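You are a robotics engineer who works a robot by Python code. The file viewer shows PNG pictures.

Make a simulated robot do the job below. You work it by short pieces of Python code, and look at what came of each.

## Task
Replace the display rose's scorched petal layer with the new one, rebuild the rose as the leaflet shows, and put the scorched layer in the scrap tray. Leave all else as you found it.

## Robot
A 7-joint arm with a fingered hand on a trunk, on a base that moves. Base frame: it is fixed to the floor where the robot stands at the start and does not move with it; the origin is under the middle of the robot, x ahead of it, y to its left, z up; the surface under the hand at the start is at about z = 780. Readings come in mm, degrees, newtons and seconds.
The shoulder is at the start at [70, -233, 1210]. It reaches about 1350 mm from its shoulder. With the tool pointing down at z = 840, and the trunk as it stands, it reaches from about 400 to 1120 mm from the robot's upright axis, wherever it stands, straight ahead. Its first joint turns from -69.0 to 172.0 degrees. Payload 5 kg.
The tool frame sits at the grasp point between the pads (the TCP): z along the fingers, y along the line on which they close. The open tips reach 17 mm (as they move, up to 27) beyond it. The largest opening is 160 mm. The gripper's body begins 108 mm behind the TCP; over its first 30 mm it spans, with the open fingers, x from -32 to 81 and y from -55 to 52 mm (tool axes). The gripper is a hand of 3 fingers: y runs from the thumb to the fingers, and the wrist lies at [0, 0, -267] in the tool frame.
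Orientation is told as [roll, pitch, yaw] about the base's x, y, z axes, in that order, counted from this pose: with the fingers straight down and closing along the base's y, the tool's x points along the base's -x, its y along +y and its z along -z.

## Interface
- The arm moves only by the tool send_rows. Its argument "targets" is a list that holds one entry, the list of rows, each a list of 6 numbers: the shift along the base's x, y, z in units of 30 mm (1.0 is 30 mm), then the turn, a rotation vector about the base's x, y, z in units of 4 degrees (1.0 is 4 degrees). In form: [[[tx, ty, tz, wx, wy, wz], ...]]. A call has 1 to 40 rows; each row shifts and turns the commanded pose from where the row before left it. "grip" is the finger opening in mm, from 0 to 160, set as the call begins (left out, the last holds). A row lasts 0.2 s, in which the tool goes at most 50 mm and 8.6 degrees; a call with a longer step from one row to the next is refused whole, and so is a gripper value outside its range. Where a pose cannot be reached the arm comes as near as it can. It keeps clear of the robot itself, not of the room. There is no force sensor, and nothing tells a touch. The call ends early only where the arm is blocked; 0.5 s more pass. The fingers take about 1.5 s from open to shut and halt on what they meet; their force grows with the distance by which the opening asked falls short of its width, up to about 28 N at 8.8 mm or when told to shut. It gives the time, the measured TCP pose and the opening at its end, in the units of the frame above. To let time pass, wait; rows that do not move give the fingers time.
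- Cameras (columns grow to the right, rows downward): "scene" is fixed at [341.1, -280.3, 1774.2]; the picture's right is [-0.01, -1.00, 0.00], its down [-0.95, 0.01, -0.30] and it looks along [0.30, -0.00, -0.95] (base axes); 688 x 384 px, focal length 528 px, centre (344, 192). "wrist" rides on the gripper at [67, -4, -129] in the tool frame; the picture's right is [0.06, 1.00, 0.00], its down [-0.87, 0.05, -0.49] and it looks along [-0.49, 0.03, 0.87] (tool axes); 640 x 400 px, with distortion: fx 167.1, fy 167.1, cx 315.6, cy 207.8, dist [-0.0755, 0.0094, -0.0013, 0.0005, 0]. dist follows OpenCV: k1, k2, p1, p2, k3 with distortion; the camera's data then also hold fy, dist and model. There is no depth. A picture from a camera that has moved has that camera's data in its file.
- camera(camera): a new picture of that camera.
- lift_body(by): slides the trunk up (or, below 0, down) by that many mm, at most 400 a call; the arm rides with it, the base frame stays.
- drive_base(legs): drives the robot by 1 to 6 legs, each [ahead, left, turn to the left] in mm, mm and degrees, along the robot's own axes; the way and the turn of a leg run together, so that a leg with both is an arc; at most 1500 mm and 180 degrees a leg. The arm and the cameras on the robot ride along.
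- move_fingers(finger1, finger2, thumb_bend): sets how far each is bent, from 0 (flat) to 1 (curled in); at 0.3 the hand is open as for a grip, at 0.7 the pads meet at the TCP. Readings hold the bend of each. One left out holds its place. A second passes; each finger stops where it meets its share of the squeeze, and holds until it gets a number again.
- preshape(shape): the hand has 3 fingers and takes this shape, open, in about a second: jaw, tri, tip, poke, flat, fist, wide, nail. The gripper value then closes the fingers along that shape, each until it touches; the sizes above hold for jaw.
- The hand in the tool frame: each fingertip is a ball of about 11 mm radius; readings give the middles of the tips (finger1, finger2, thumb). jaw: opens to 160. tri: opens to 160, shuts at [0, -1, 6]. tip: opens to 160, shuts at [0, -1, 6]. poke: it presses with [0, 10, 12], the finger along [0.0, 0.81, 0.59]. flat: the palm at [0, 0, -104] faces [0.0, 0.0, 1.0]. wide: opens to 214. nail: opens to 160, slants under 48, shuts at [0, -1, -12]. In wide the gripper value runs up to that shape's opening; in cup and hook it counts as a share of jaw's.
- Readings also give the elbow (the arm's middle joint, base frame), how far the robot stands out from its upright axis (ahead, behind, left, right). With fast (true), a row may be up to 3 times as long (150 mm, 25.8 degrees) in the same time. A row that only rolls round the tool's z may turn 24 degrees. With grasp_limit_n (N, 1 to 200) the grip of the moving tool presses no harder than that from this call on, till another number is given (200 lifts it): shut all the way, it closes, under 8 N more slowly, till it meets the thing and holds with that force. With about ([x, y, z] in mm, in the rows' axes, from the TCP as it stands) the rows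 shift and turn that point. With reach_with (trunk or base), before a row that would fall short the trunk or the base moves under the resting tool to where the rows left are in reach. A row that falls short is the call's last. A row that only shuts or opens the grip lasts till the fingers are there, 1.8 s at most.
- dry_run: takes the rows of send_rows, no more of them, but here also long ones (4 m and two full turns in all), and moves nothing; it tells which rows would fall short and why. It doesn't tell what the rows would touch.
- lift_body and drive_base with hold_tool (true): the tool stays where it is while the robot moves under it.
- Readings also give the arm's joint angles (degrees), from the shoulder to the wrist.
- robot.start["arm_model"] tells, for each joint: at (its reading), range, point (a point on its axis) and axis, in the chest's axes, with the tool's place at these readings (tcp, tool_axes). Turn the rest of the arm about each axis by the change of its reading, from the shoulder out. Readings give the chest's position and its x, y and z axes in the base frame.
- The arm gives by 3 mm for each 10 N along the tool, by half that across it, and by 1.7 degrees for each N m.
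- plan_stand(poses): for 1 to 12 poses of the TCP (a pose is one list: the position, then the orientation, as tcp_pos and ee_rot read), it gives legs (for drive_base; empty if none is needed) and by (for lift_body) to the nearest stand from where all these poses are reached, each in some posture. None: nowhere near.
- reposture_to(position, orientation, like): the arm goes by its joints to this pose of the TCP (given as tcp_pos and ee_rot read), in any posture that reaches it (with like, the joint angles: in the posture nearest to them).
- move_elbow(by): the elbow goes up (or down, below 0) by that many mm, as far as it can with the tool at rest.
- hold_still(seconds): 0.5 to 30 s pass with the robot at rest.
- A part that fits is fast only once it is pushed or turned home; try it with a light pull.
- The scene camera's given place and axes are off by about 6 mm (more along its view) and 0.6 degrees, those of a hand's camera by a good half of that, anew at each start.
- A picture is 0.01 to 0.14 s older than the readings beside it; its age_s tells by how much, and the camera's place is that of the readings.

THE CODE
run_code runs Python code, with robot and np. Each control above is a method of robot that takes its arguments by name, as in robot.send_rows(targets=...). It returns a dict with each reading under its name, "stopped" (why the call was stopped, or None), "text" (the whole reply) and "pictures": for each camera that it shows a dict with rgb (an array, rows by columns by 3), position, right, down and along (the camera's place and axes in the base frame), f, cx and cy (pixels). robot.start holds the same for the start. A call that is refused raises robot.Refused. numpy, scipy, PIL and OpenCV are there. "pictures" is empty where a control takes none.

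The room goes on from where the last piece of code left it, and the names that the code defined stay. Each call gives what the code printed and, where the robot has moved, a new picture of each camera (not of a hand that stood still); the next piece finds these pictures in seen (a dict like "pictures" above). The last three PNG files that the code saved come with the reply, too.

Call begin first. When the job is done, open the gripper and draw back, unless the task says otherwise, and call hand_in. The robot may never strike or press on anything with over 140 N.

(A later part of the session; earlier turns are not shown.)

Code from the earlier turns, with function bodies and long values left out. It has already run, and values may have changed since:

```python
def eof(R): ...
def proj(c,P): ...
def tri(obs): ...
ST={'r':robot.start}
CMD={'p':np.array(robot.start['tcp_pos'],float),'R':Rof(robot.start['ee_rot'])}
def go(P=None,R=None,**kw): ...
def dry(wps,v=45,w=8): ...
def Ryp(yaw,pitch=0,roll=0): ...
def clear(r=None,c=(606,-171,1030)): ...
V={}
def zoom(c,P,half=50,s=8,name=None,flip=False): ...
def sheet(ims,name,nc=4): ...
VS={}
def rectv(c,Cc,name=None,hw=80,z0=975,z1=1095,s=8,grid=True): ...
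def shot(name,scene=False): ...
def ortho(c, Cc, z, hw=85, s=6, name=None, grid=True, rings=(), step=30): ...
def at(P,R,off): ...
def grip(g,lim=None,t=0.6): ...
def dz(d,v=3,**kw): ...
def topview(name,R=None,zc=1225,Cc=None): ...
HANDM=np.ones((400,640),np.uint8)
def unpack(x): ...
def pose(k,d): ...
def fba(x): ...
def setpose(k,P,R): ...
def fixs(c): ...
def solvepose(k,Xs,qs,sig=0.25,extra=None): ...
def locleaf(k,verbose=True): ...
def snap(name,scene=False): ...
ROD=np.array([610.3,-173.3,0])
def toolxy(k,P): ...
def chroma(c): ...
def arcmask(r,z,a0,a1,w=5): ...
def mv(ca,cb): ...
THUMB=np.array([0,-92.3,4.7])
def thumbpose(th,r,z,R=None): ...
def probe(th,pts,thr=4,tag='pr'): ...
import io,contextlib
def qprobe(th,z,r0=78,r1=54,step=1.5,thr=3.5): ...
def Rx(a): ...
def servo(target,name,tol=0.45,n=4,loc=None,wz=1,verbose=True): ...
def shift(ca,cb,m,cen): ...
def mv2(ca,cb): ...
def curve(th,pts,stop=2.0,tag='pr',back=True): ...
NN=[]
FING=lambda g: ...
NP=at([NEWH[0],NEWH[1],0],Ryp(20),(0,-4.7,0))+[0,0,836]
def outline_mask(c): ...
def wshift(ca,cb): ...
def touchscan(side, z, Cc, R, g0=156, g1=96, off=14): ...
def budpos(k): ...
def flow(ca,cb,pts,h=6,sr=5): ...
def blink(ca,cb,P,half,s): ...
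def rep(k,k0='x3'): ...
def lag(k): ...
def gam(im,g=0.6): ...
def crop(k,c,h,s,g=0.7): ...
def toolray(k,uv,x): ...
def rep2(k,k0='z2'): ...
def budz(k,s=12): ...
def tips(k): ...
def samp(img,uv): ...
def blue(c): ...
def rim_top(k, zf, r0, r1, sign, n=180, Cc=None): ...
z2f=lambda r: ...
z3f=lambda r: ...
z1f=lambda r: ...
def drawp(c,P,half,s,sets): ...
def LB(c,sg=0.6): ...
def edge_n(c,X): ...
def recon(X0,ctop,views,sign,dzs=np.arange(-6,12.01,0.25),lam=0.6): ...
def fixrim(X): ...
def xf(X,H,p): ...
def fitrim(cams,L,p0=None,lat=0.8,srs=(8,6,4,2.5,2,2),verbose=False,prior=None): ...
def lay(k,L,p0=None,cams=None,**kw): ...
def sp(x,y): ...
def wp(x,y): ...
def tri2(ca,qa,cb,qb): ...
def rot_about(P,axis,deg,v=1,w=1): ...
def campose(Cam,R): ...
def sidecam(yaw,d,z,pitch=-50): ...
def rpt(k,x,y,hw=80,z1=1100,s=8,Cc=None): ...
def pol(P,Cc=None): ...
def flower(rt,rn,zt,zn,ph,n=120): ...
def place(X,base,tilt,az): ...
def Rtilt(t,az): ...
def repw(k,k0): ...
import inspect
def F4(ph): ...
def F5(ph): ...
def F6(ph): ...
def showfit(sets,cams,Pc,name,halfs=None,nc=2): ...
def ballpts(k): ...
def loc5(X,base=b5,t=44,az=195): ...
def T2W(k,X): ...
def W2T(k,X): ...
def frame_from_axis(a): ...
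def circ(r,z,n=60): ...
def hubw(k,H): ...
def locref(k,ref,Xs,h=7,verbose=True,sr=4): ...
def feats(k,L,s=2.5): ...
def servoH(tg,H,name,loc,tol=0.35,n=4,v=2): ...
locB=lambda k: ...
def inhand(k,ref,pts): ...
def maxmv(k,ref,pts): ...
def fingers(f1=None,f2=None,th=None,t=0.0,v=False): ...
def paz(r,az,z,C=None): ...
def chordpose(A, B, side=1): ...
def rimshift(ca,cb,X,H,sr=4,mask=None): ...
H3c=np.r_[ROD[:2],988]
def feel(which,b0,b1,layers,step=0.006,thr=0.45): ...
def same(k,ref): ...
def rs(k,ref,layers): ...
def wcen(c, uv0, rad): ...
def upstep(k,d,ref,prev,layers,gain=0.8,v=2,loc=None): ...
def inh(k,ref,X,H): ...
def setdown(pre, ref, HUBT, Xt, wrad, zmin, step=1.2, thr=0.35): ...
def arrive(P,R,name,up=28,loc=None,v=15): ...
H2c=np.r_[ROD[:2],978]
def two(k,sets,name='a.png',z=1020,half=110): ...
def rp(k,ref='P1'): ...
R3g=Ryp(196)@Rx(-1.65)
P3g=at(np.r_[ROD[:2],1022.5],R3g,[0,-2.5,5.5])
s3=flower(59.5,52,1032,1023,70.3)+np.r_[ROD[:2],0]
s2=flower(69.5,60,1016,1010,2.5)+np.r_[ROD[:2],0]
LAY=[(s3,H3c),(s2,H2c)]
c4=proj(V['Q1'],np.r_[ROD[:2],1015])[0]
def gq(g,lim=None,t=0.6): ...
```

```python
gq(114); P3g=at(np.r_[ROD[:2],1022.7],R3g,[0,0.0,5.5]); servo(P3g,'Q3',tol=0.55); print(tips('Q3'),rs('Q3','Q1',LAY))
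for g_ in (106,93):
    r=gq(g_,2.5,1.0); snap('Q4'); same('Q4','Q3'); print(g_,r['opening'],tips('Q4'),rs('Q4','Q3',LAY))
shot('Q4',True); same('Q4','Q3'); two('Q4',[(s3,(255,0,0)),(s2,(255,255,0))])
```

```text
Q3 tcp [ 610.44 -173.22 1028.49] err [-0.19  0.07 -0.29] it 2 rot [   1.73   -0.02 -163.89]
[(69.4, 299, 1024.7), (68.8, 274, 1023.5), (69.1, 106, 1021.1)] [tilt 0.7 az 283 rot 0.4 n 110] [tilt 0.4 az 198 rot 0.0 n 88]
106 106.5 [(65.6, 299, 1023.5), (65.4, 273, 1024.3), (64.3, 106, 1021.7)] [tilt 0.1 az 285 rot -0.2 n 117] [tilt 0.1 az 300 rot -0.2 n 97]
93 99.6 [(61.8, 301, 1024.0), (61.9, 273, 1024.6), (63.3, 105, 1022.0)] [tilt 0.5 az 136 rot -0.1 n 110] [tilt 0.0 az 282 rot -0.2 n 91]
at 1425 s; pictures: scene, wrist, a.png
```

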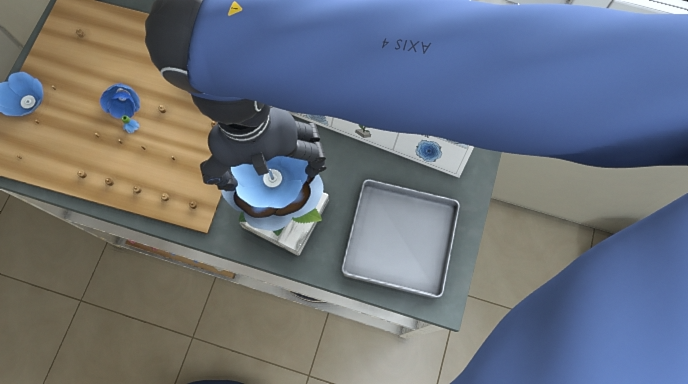

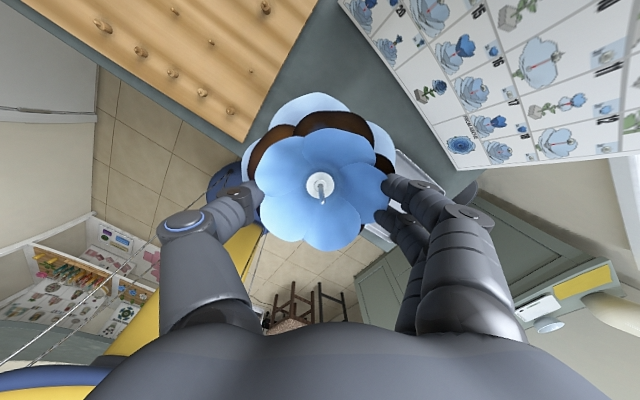

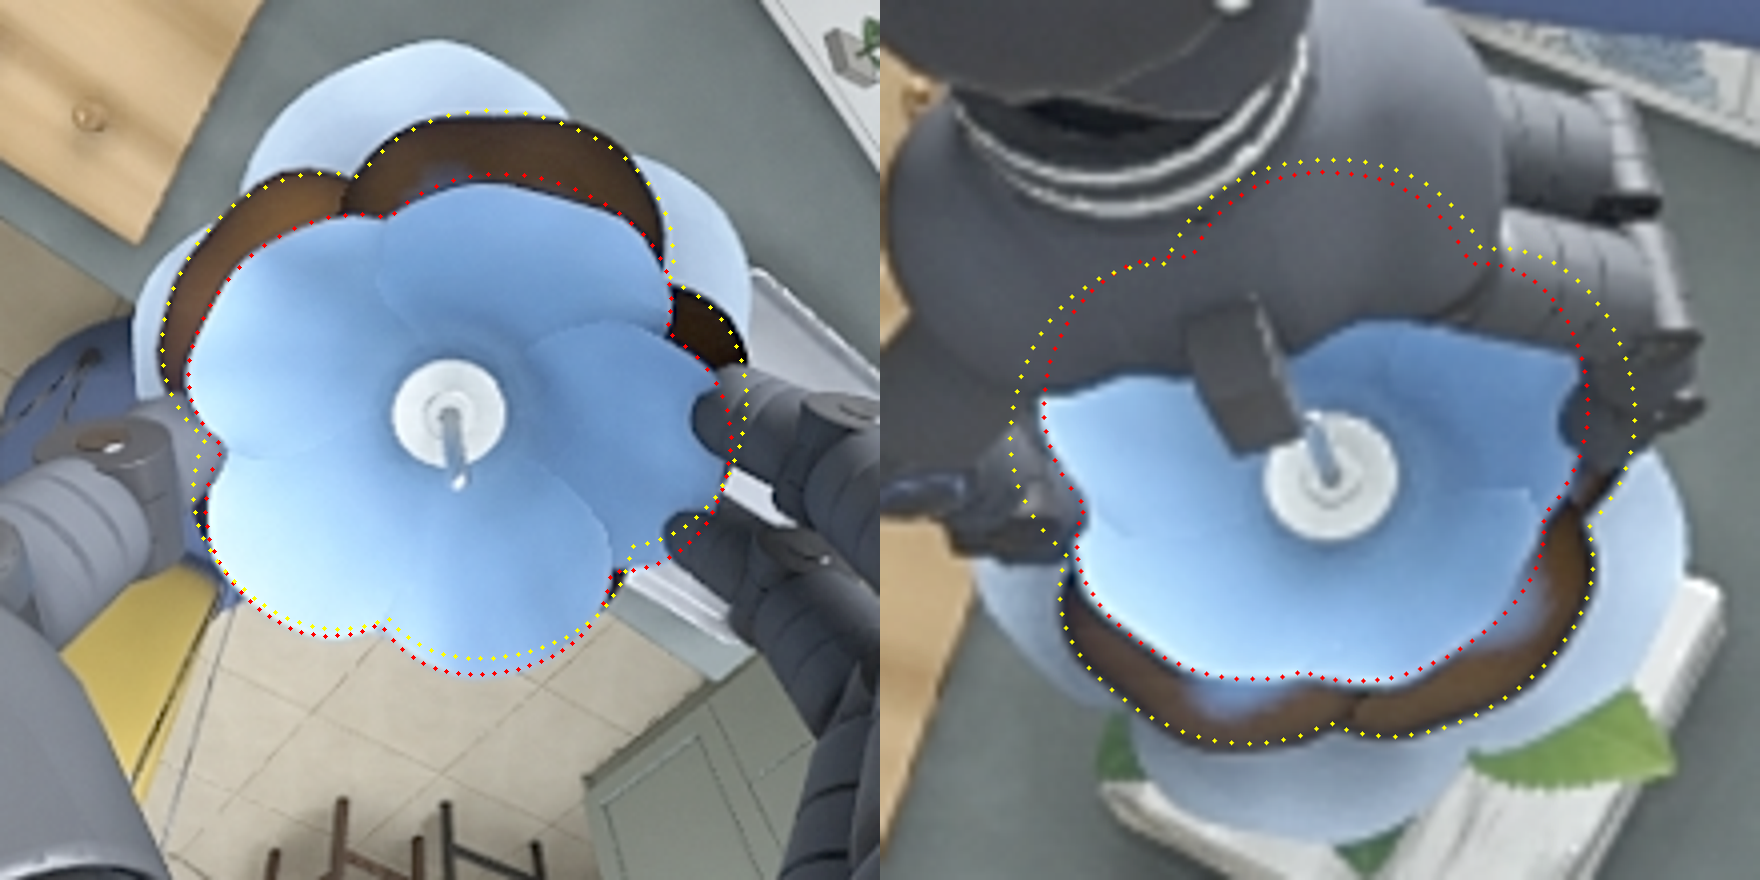

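```python
Pl=V['Q4']['tcp'].copy(); HUB3=W2T('Q4',np.r_[ROD[:2],986.2])[0]; X3t=W2T('Q4',s3); G3R=V['Q4']['R'].copy(); print(HUB3)
w0=wcen(V['Q4'],proj(V['Q4'],np.r_[ROD[:2],998])[0],13); prev='Q4'
for i,d in enumerate([8,10,10,10]):
    k='R%d_'%i; upstep(k,d,'Q4',prev,LAY); dw=wcen(V[k],w0[0],13)[0]-w0[0]; print('   ',dw,ST['r']['opening']); prev=k
    if np.abs(dw).max()>1.5: break
ims=[gam(zoom(V[k_],c4,110,4),0.75) for k_ in ('Q4',k)]; sheet(ims,'a.png',2)
```

```text
[-0.14 -1.24 42.27]
R0_ [-0.37 -0.08  8.19] [[15.2, 59.7, 6.3], [-14.3, 60.2, 5.7], [0.6, -63.4, 4.6]] inhand [tilt 0.0 az 168 rot 0.0 n 109] world [tilt 0.7 az 153 rot -0.1 n 66]
    [0.33 0.52] 99.5
R1_ [ 0.16  0.05 18.66] [[15.2, 59.7, 6.3], [-14.3, 60.2, 5.7], [0.6, -63.4, 4.6]] inhand [tilt 0.1 az 142 rot -0.0 n 105] world [tilt 0.5 az 142 rot -0.2 n 49]
    [0.16 0.53] 99.5
R2_ [ 0.24 -0.48 28.26] [[15.2, 59.7, 6.3], [-14.3, 60.2, 5.7], [0.6, -63.4, 4.6]] inhand [tilt 0.2 az 133 rot 0.1 n 99] world [tilt 0.3 az 26 rot -0.0 n 46]
    [-0.01  0.42] 99.6
R3_ [ 0.3  -0.61 39.12] [[15.2, 59.7, 6.3], [-14.3, 60.2, 5.7], [0.6, -63.4, 4.6]] inhand [tilt 0.3 az 119 rot 0.2 n 91] world [tilt 0.2 az 205 rot -0.1 n 43]
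    [-0.07  0.76] 99.6
at 1433 s; pictures: scene, wrist, a.png
```

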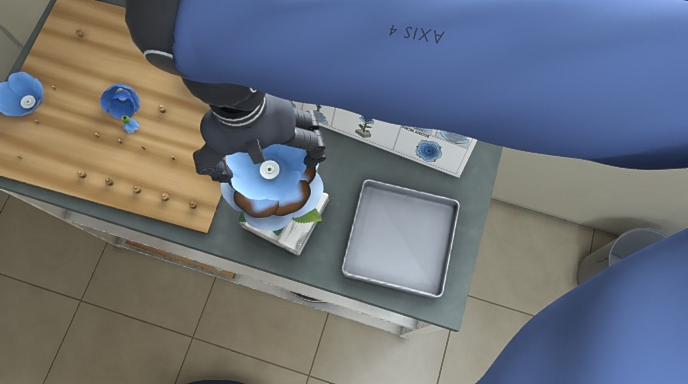

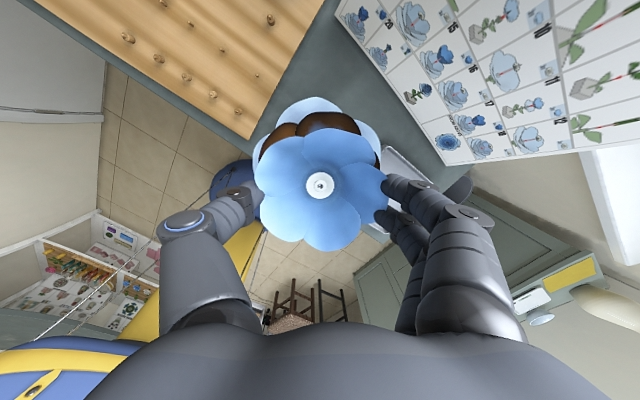

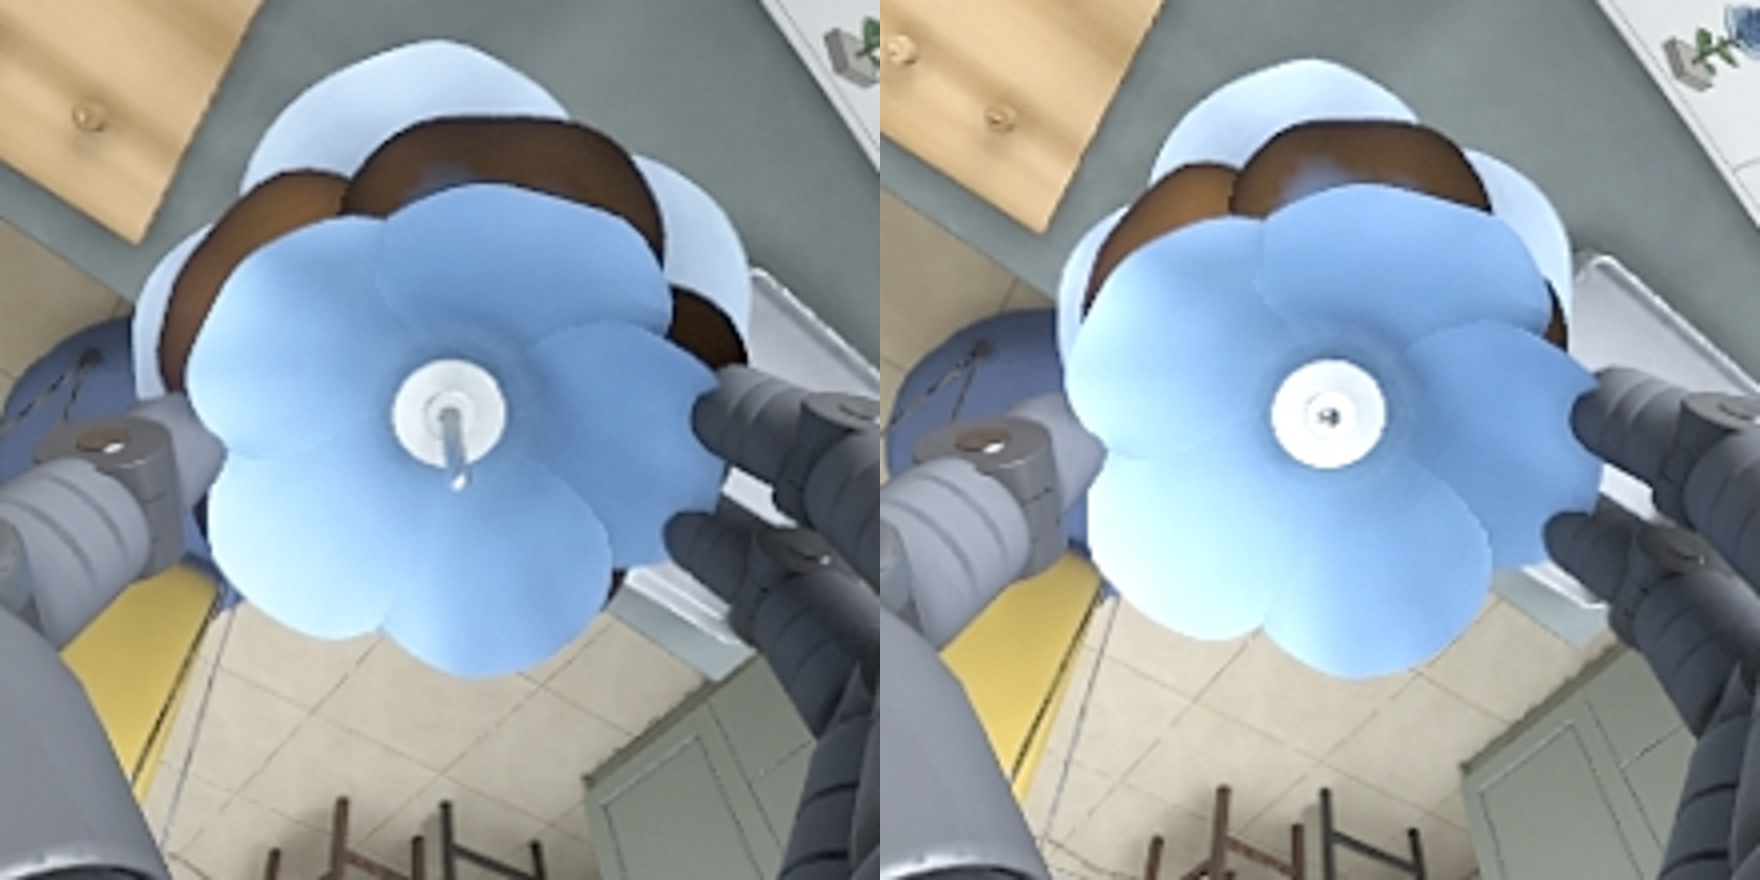

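```python
upstep('R4_',14,'Q4',prev,LAY); upstep('R5_',45,'Q4','R4_',LAY,v=6); print(wcen(V['R5_'],w0[0],13)[0]-w0[0])
S3=np.array([950,215,787.]); Pn=at(S3,G3R,HUB3)
with contextlib.redirect_stdout(io.StringIO()):
    go([740,10,1120],None,v=16,quiet=True)
    go(Pn+[0,0,150],None,v=16,quiet=True)
    go(Pn+[0,0,50],None,v=12,quiet=True); shot('S0',True)
    go(CMD['p']+(S3+[0,0,8]-hubw('S0',HUB3)),G3R@V['S0']['R'].T@CMD['R'],v=7); shot('S1',True)
print(clear(),hubw('S1',HUB3)-S3,eof(V['S1']['R']),wcen(V['S1'],w0[0],13)[0]-w0[0],ST['r']['opening'])
```

```text
R4_ [ 0.16 -0.03 52.82] [[15.2, 59.7, 6.3], [-14.3, 60.2, 5.7], [0.6, -63.4, 4.6]] inhand [tilt 0.1 az 129 rot 0.1 n 84] world [tilt 0.3 az 143 rot 0.0 n 39]
R5_ [-0.04  0.17 97.96] [[15.2, 59.7, 6.3], [-14.3, 60.2, 5.7], [0.6, -63.4, 4.6]] inhand [tilt 0.1 az 115 rot 0.0 n 76] world [tilt 0.8 az 187 rot -0.1 n 39]
[0.13 0.7 ]
[370, 370, 532, 525, 524] [0.97 0.28 9.43] [   1.85    0.07 -163.86] [0.31 0.83] 99.2
at 1451 s; pictures: scene, wrist
```

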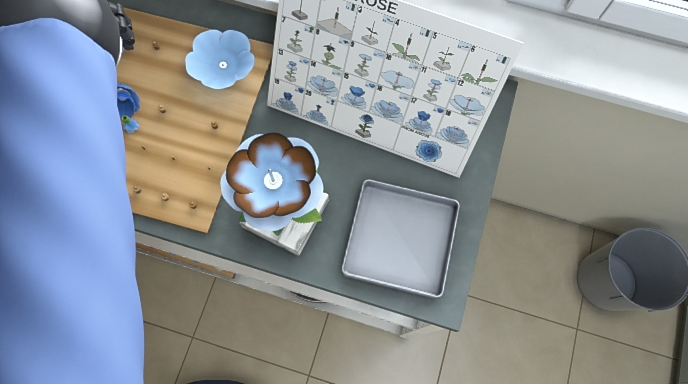

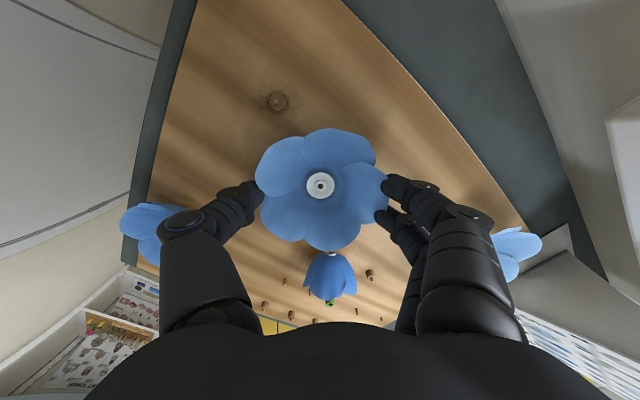

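```python
dz(-5,v=2,quiet=True); shot('S2'); print(hubw('S2',HUB3)-S3)
kk=setdown('S3','S2',HUB3,X3t,13,785.3,step=1.0,thr=0.25)
for g_ in (104,110,120):
    gq(g_); snap('S4'); print(g_,ST['r']['opening'],inh('S4','S2',T2W('S2',X3t),hubw('S2',HUB3)))
L3REL=dict(k='S4',tcp=V['S4']['tcp'].copy(),R=V['S4']['R'].copy())
ims=[gam(zoom(V[k],c4,110,4),0.6) for k in ('S2','S4')]; sheet(ims,'a.png',2)
```

```text
ERR [-0.04  1.4   2.33]
[-0.35  2.34  2.53]
S3_0 [950.98 216.8  788.9 ] tilt 0.0 az 158 rot 0.0 n 113 [-0.01 -0.01]
S3_1 [950.76 216.81 788.1 ] tilt 0.0 az 154 rot -0.0 n 113 [-0.  0.]
S3_2 [950.47 216.56 787.7 ] tilt 0.0 az 220 rot -0.0 n 113 [ 0.01 -0.  ]
S3_3 [951.92 214.97 787.61] tilt 0.1 az 255 rot 0.0 n 113 [0.04 0.08]
S3_4 [951.92 214.97 787.61] tilt 0.1 az 252 rot 0.1 n 113 [0.02 0.07]
S3_5 [951.44 215.41 785.52] tilt 0.7 az 257 rot -0.6 n 109 [2.09 0.47]
104 103.0 [  2.6  298.6   -1.12 108.  ]
110 106.5 [  3.84 296.3   -0.92 102.  ]
120 115.4 [  3.38 293.99  -1.05  96.  ]
at 1469 s; pictures: scene, wrist, a.png
```

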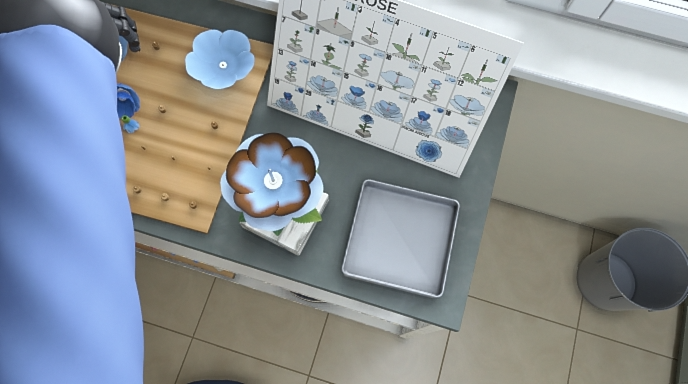

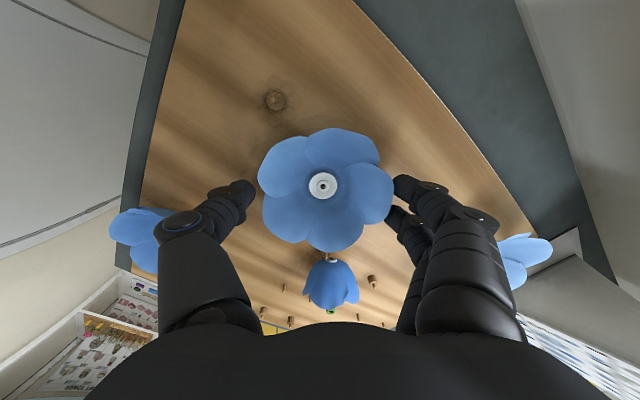

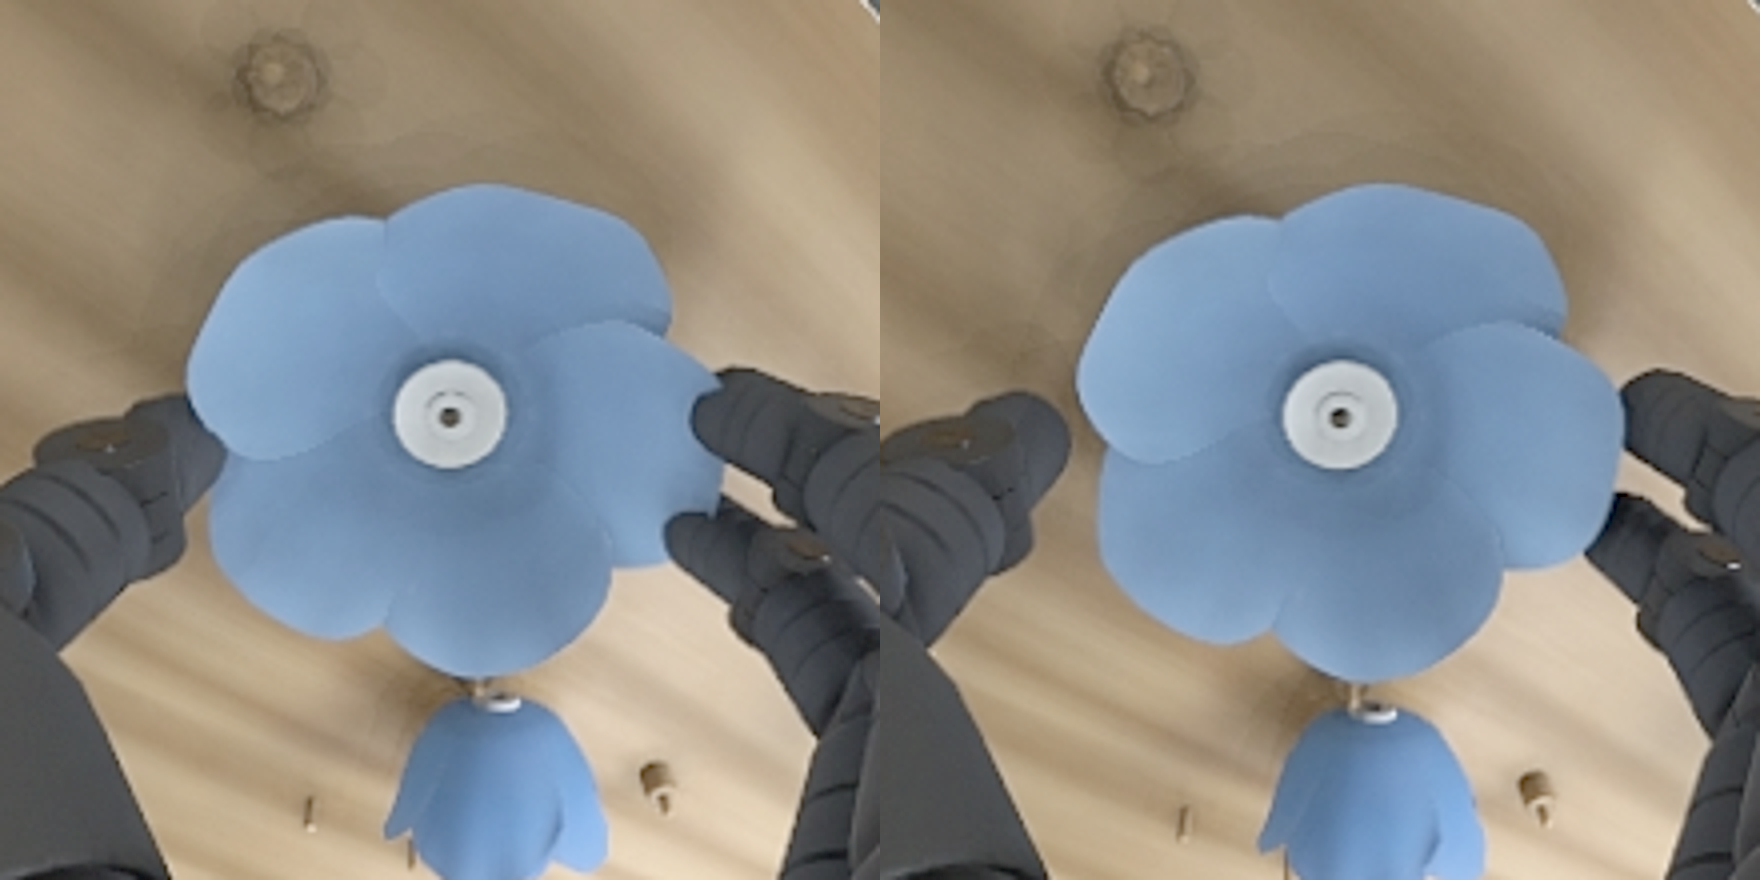

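```python
gq(138,200); snap('S5'); print(inh('S5','S2',T2W('S2',X3t),hubw('S2',HUB3)))
with contextlib.redirect_stdout(io.StringIO()):
    dz(60,v=8,quiet=True); shot('S6'); go([900,180,1100],None,v=22,quiet=True)
    go([700,0,1140],Ryp(201),v=25,quiet=True)
    topview('T0',Ryp(201),1185)
locleaf('T0')
gam(ortho(V['T0'],ROD,988,hw=95,s=5,rings=(15,30,60,80)),0.9).save('a.png')
gam(zoom(V['S6'],S3+[0,0,30],70,6),0.6).save('b.png')
```

```text
[  3.42 294.87  -1.08  94.  ]
T0 n 28 tcp [ 550.94 -204.38 1056.69] rot [  -0.23   -0.36 -159.03] sd [0.33 0.34 0.36] rms 0.11
at 1483 s; pictures: scene, wrist, a.png, b.png
```

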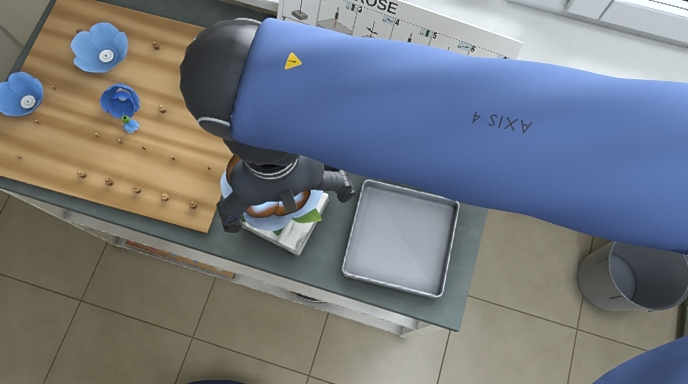

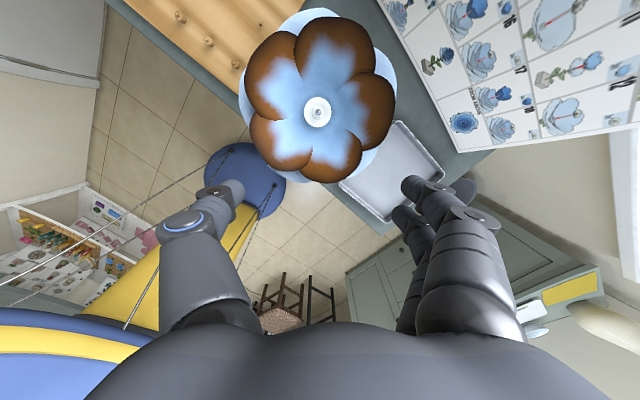

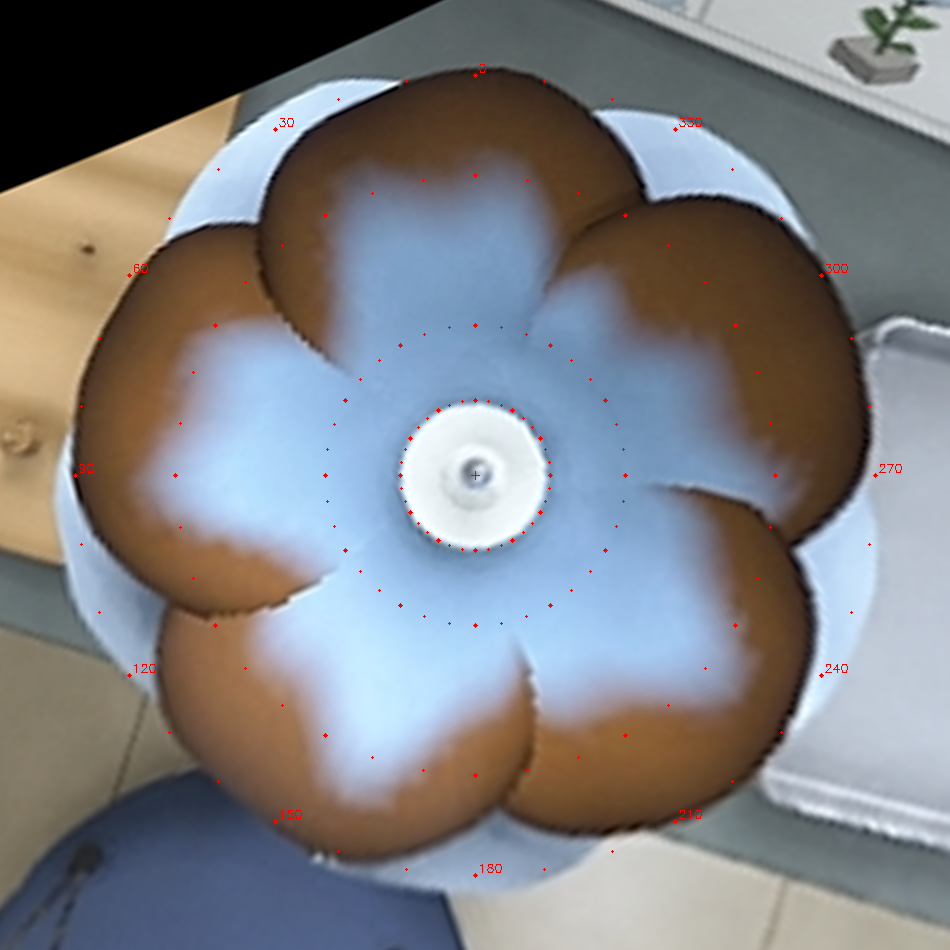

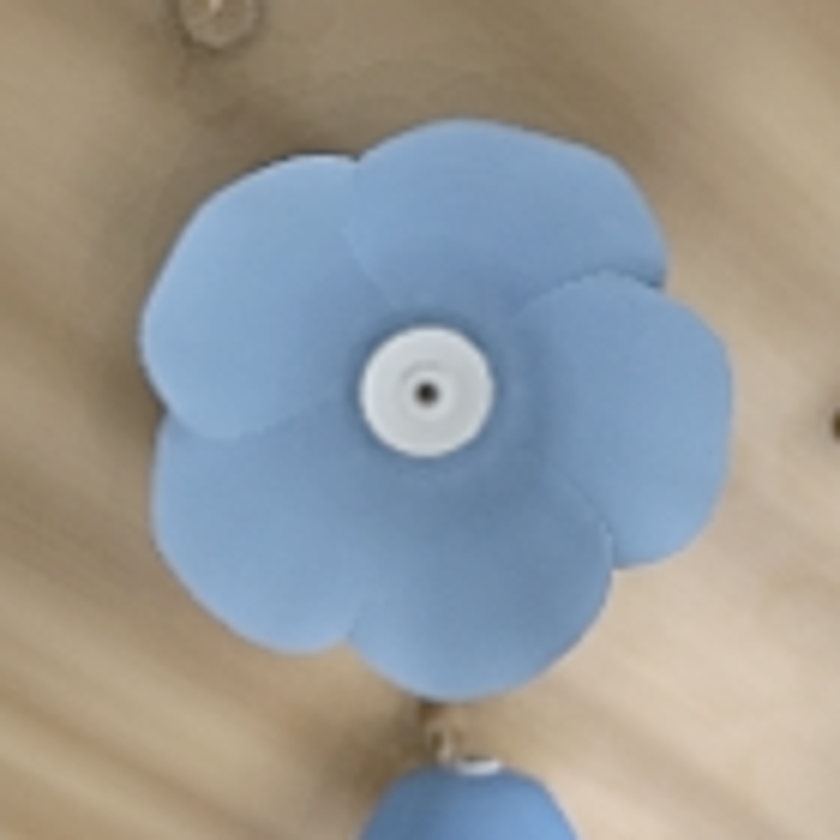

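```python
with contextlib.redirect_stdout(io.StringIO()):
    grip(160)
    Rv=Ryp(201,-22); Cv=np.r_[ROD[:2],0]+np.array([np.cos(np.radians(21)),np.sin(np.radians(21)),0])*120+[0,0,1150]; Pv=campose(Cv,Rv)
print(Pv); dry([(Pv,Rv)])
with contextlib.redirect_stdout(io.StringIO()):
    go(Pv+[0,0,25],Rv,v=12,w=4); go(Pv,None,v=8); shot('T1',True)
locleaf('T1'); print(clear())
for k,c in (('T0',V['T0']),('T1',V['T1']),('sc',VS['S1'])):
    print(k,wcen(c,proj(c,np.r_[ROD[:2],988])[0],12))
obs=[(c,wcen(c,proj(c,np.r_[ROD[:2],988])[0],12)[0]) for c in (V['T0'],V['T1'],VS['S1'])]; print(tri(obs),tri(obs[:2]))
gam(rectv(V['T1'],ROD,None,hw=45,z0=955,z1=1045,s=10),1.0).save('a.png')
```

```text
[ 623.59 -177.23 1052.39]
every row is in reach
fingertips at the last pose, as now bent (base frame): [[667.0, -259.0, 1044.0], [641.0, -269.0, 1055.0], [589.0, -93.0, 1051.0]]
T1 n 28 tcp [ 623.01 -175.69 1055.07] rot [  -0.21  -22.2  -159.05] sd [0.29 0.31 0.34] rms 0.08
[581, 383, 298, 243, 32]
T0 (array([317.14, 111.67]), array([28.18, 31.23]))
T1 (array([314.94, 160.77]), array([21.9 , 25.58]))
sc (array([272.64, 179.86]), array([19.49, 19.57]))
(array([ 610.47, -172.59,  988.02]), [0.2, 0.1, 0.2]) (array([ 610.36, -172.7 ,  987.72]), [0.1, 0.1])
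cam [ 722.28 -129.18 1152.34] right [-0.37  0.93  0.  ]
at 1489 s; pictures: scene, wrist, a.png
```

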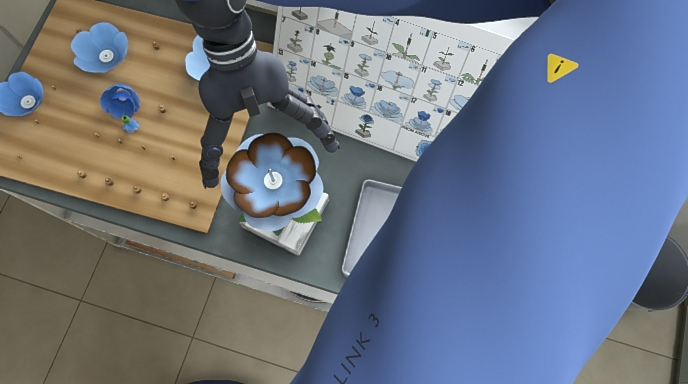

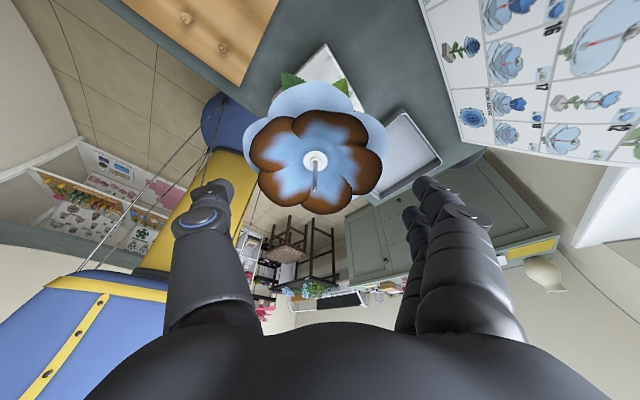

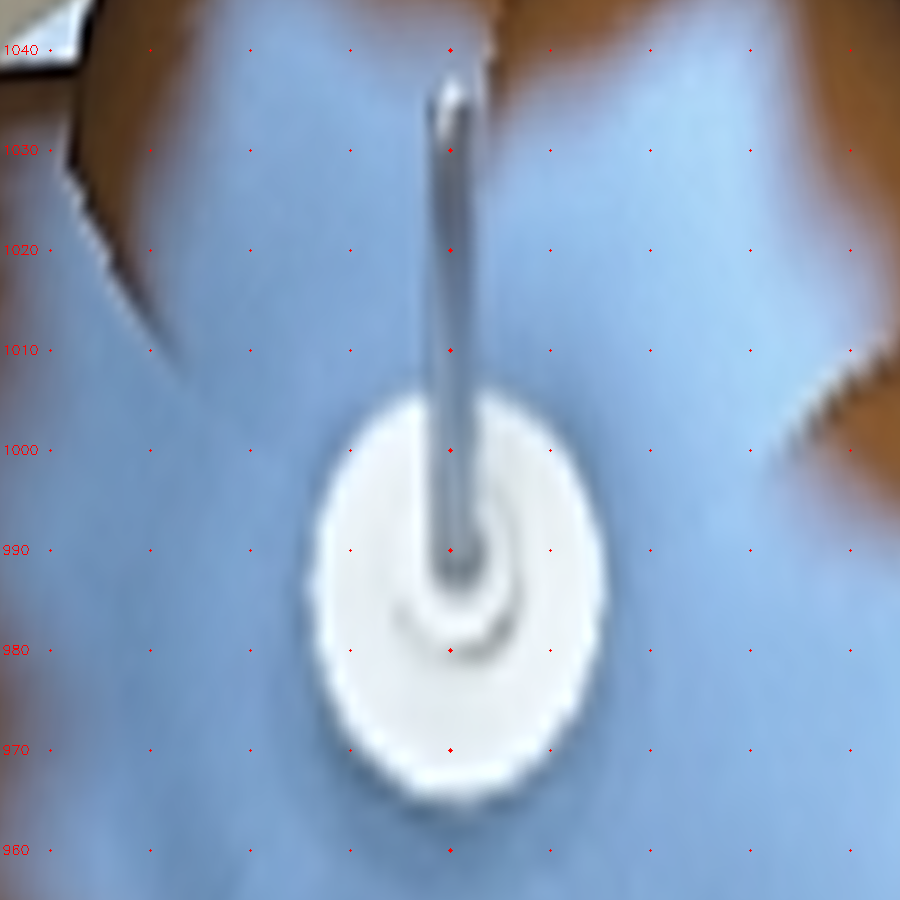

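```python
with contextlib.redirect_stdout(io.StringIO()):
    go(CMD['p']+[0,0,90],None,v=12); go([650,-110,1150],Ryp(201),v=12,w=4)
    robot.preshape(shape='nail'); grip(32,200); shot('U0',True)
print(ST['r']['fingertips'],ST['r']['bend'],ST['r']['opening'])
gam(zoom(V['U0'],np.array([320,240]),110,6),0.6).save('a.png')
gam(zoom(VS['U0'],V['U0']['tcp']+[0,0,20],70,9),0.6).save('b.png')
print(type(HANDM),type(NP),type(NN),type(THUMB)); print(np.shape(NP),np.shape(NN)); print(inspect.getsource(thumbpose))
```

```text
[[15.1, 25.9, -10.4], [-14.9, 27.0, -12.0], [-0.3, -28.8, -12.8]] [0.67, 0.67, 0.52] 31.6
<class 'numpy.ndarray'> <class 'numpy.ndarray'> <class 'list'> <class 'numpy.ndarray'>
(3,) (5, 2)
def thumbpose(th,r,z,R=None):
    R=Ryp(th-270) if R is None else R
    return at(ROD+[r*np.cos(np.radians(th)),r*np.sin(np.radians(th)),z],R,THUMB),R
at 1497 s; pictures: scene, wrist, a.png, b.png
```

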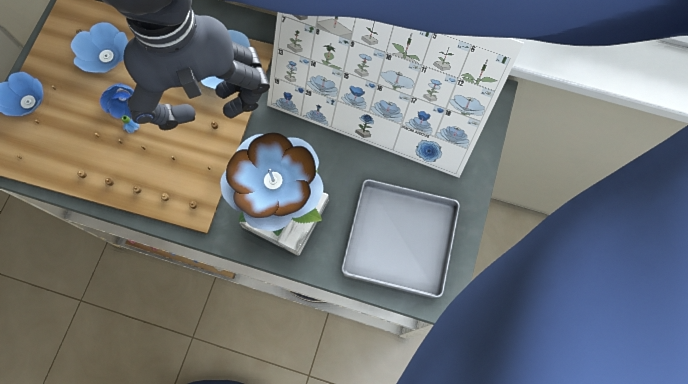

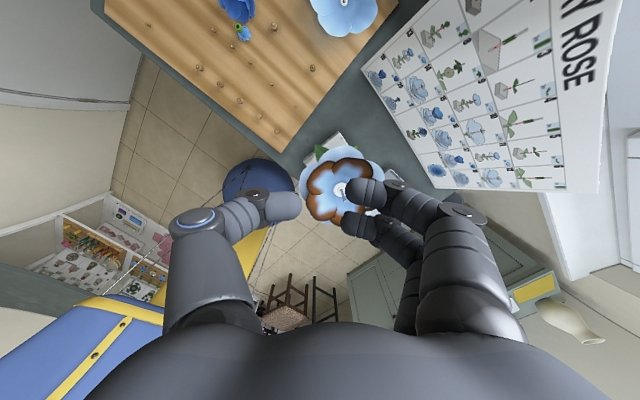

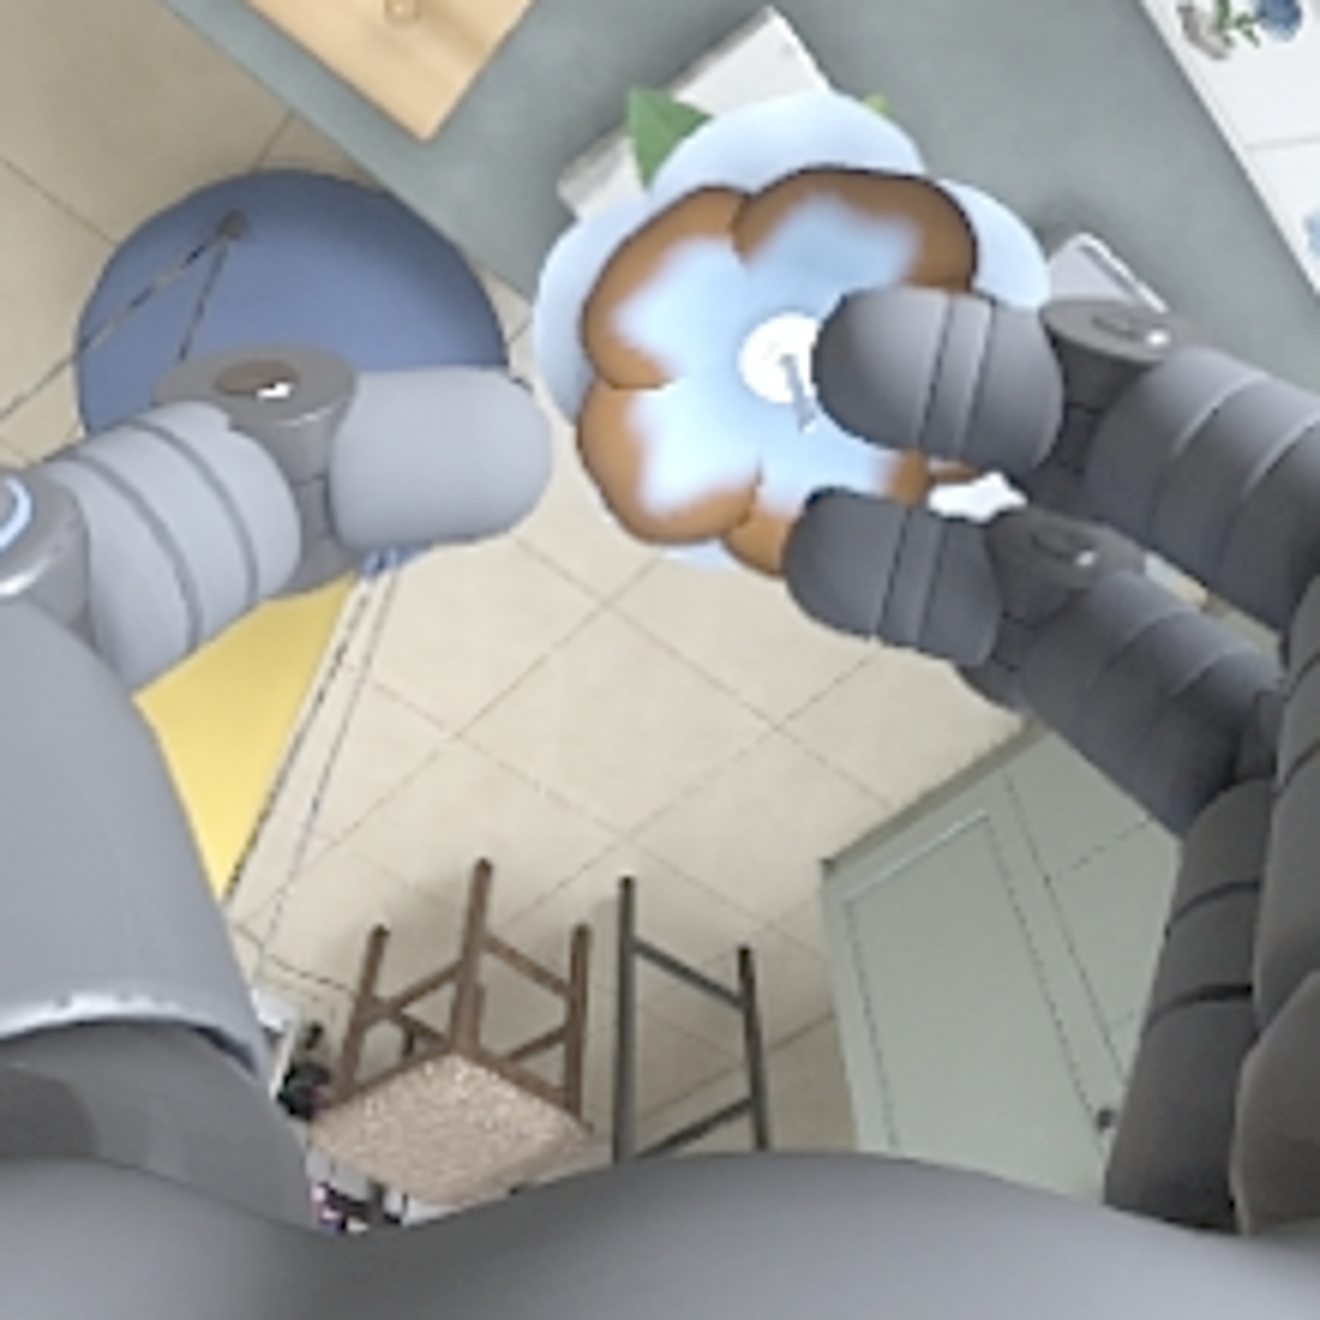

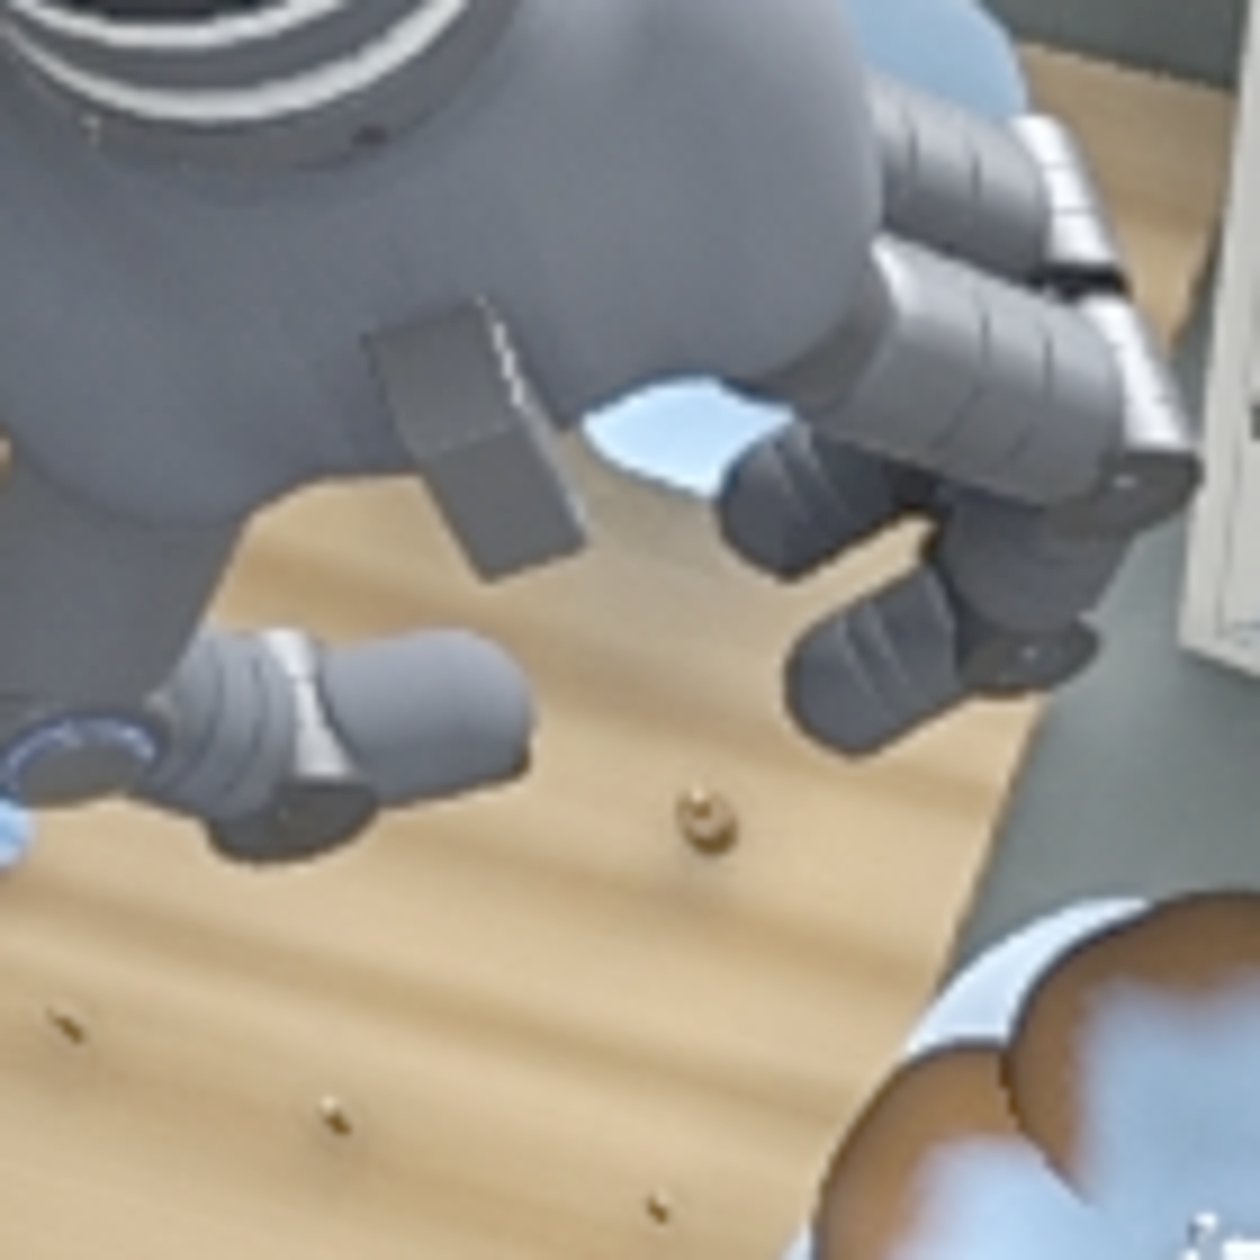

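```python
with contextlib.redirect_stdout(io.StringIO()):
    robot.preshape(shape='jaw'); grip(146,200); grip(142,2.5)
SP_=np.array([728,292,787.])
for th_ in (60,75,88):
    Rp=Rtilt(th_,165)@Ryp(165); Pp_=at(SP_+[0,0,4],Rp,[-68,0,-5.5]); print(th_,Pp_)
    dry([([700,100,1120],Ryp(180)),(Pp_+[0,0,150],Rtilt(30,165)@Ryp(165)),(Pp_,Rp)])
R2g=Ryp(202.7)@Rx(1); P2g=np.array([610.5,-173.5,1008.8])
with contextlib.redirect_stdout(io.StringIO()): go(P2g+[0,0,70],R2g,v=15,quiet=True)
arrive(P2g,R2g,'U1'); print(tips('U1'))
s2=flower(69.5,60,1016,1010,4.7)+np.r_[ROD[:2],0]; s1=flower(75,66,992,989,35.5)+np.r_[ROD[:2],0]; H1c=np.r_[ROD[:2],968]; LAY=[(s2,H2c),(s1,H1c)]
c4=proj(V['U1'],np.r_[ROD[:2],1003])[0]; two('U1',[(s2,(255,0,0)),(s1,(255,255,0))],z=1005)
```

```text
60 [765.44 281.97 847.14]
would fall short: row 15 (row 15: joint 2, 5 at its end (1 is at the shoulder); short by 8.0 mm and 2.0 degrees; another posture of the arm reaches the last pose; with reach_with the robot looks for a place from which the rows are in reach)
fingertips at the last pose, as now bent (base frame): [[757.0, 199.0, 860.0], [743.0, 203.0, 834.0], [791.0, 360.0, 847.0]]
75 [750.13 286.07 855.26]
would fall short: row 14, 15, 16 (row 14: joint 2, 5 at its end (1 is at the shoulder); short by 11.0 mm and 4.0 degrees; the last pose is in reach with the trunk moved by -50.0 mm; with reach_with the robot looks for a place from which the rows are in reach)
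fingertips at the last pose, as now bent (base frame): [[739.0, 204.0, 871.0], [731.0, 206.0, 842.0], [776.0, 364.0, 857.0]]
88 [735.6  289.96 858.77]
would fall short: row 14, 15, 16, 17, 18 (row 14: joint 2, 5 at its end (1 is at the shoulder); short by 9.0 mm and 4.0 degrees; the last pose is in reach with the trunk moved by 50.0 mm; with reach_with the robot looks for a place from which the rows are in reach)
fingertips at the last pose, as now bent (base frame): [[721.0, 209.0, 876.0], [720.0, 209.0, 846.0], [762.0, 368.0, 861.0]]
U1 tcp [ 610.8  -173.61 1008.51] err [-0.3   0.11  0.29] it 1 rot [  -0.81   -0.05 -157.29]
[(83.0, 303, 1001.6), (83.6, 283, 1002.1), (83.1, 112, 1004.7)]
at 1509 s; pictures: scene, wrist, a.png
```

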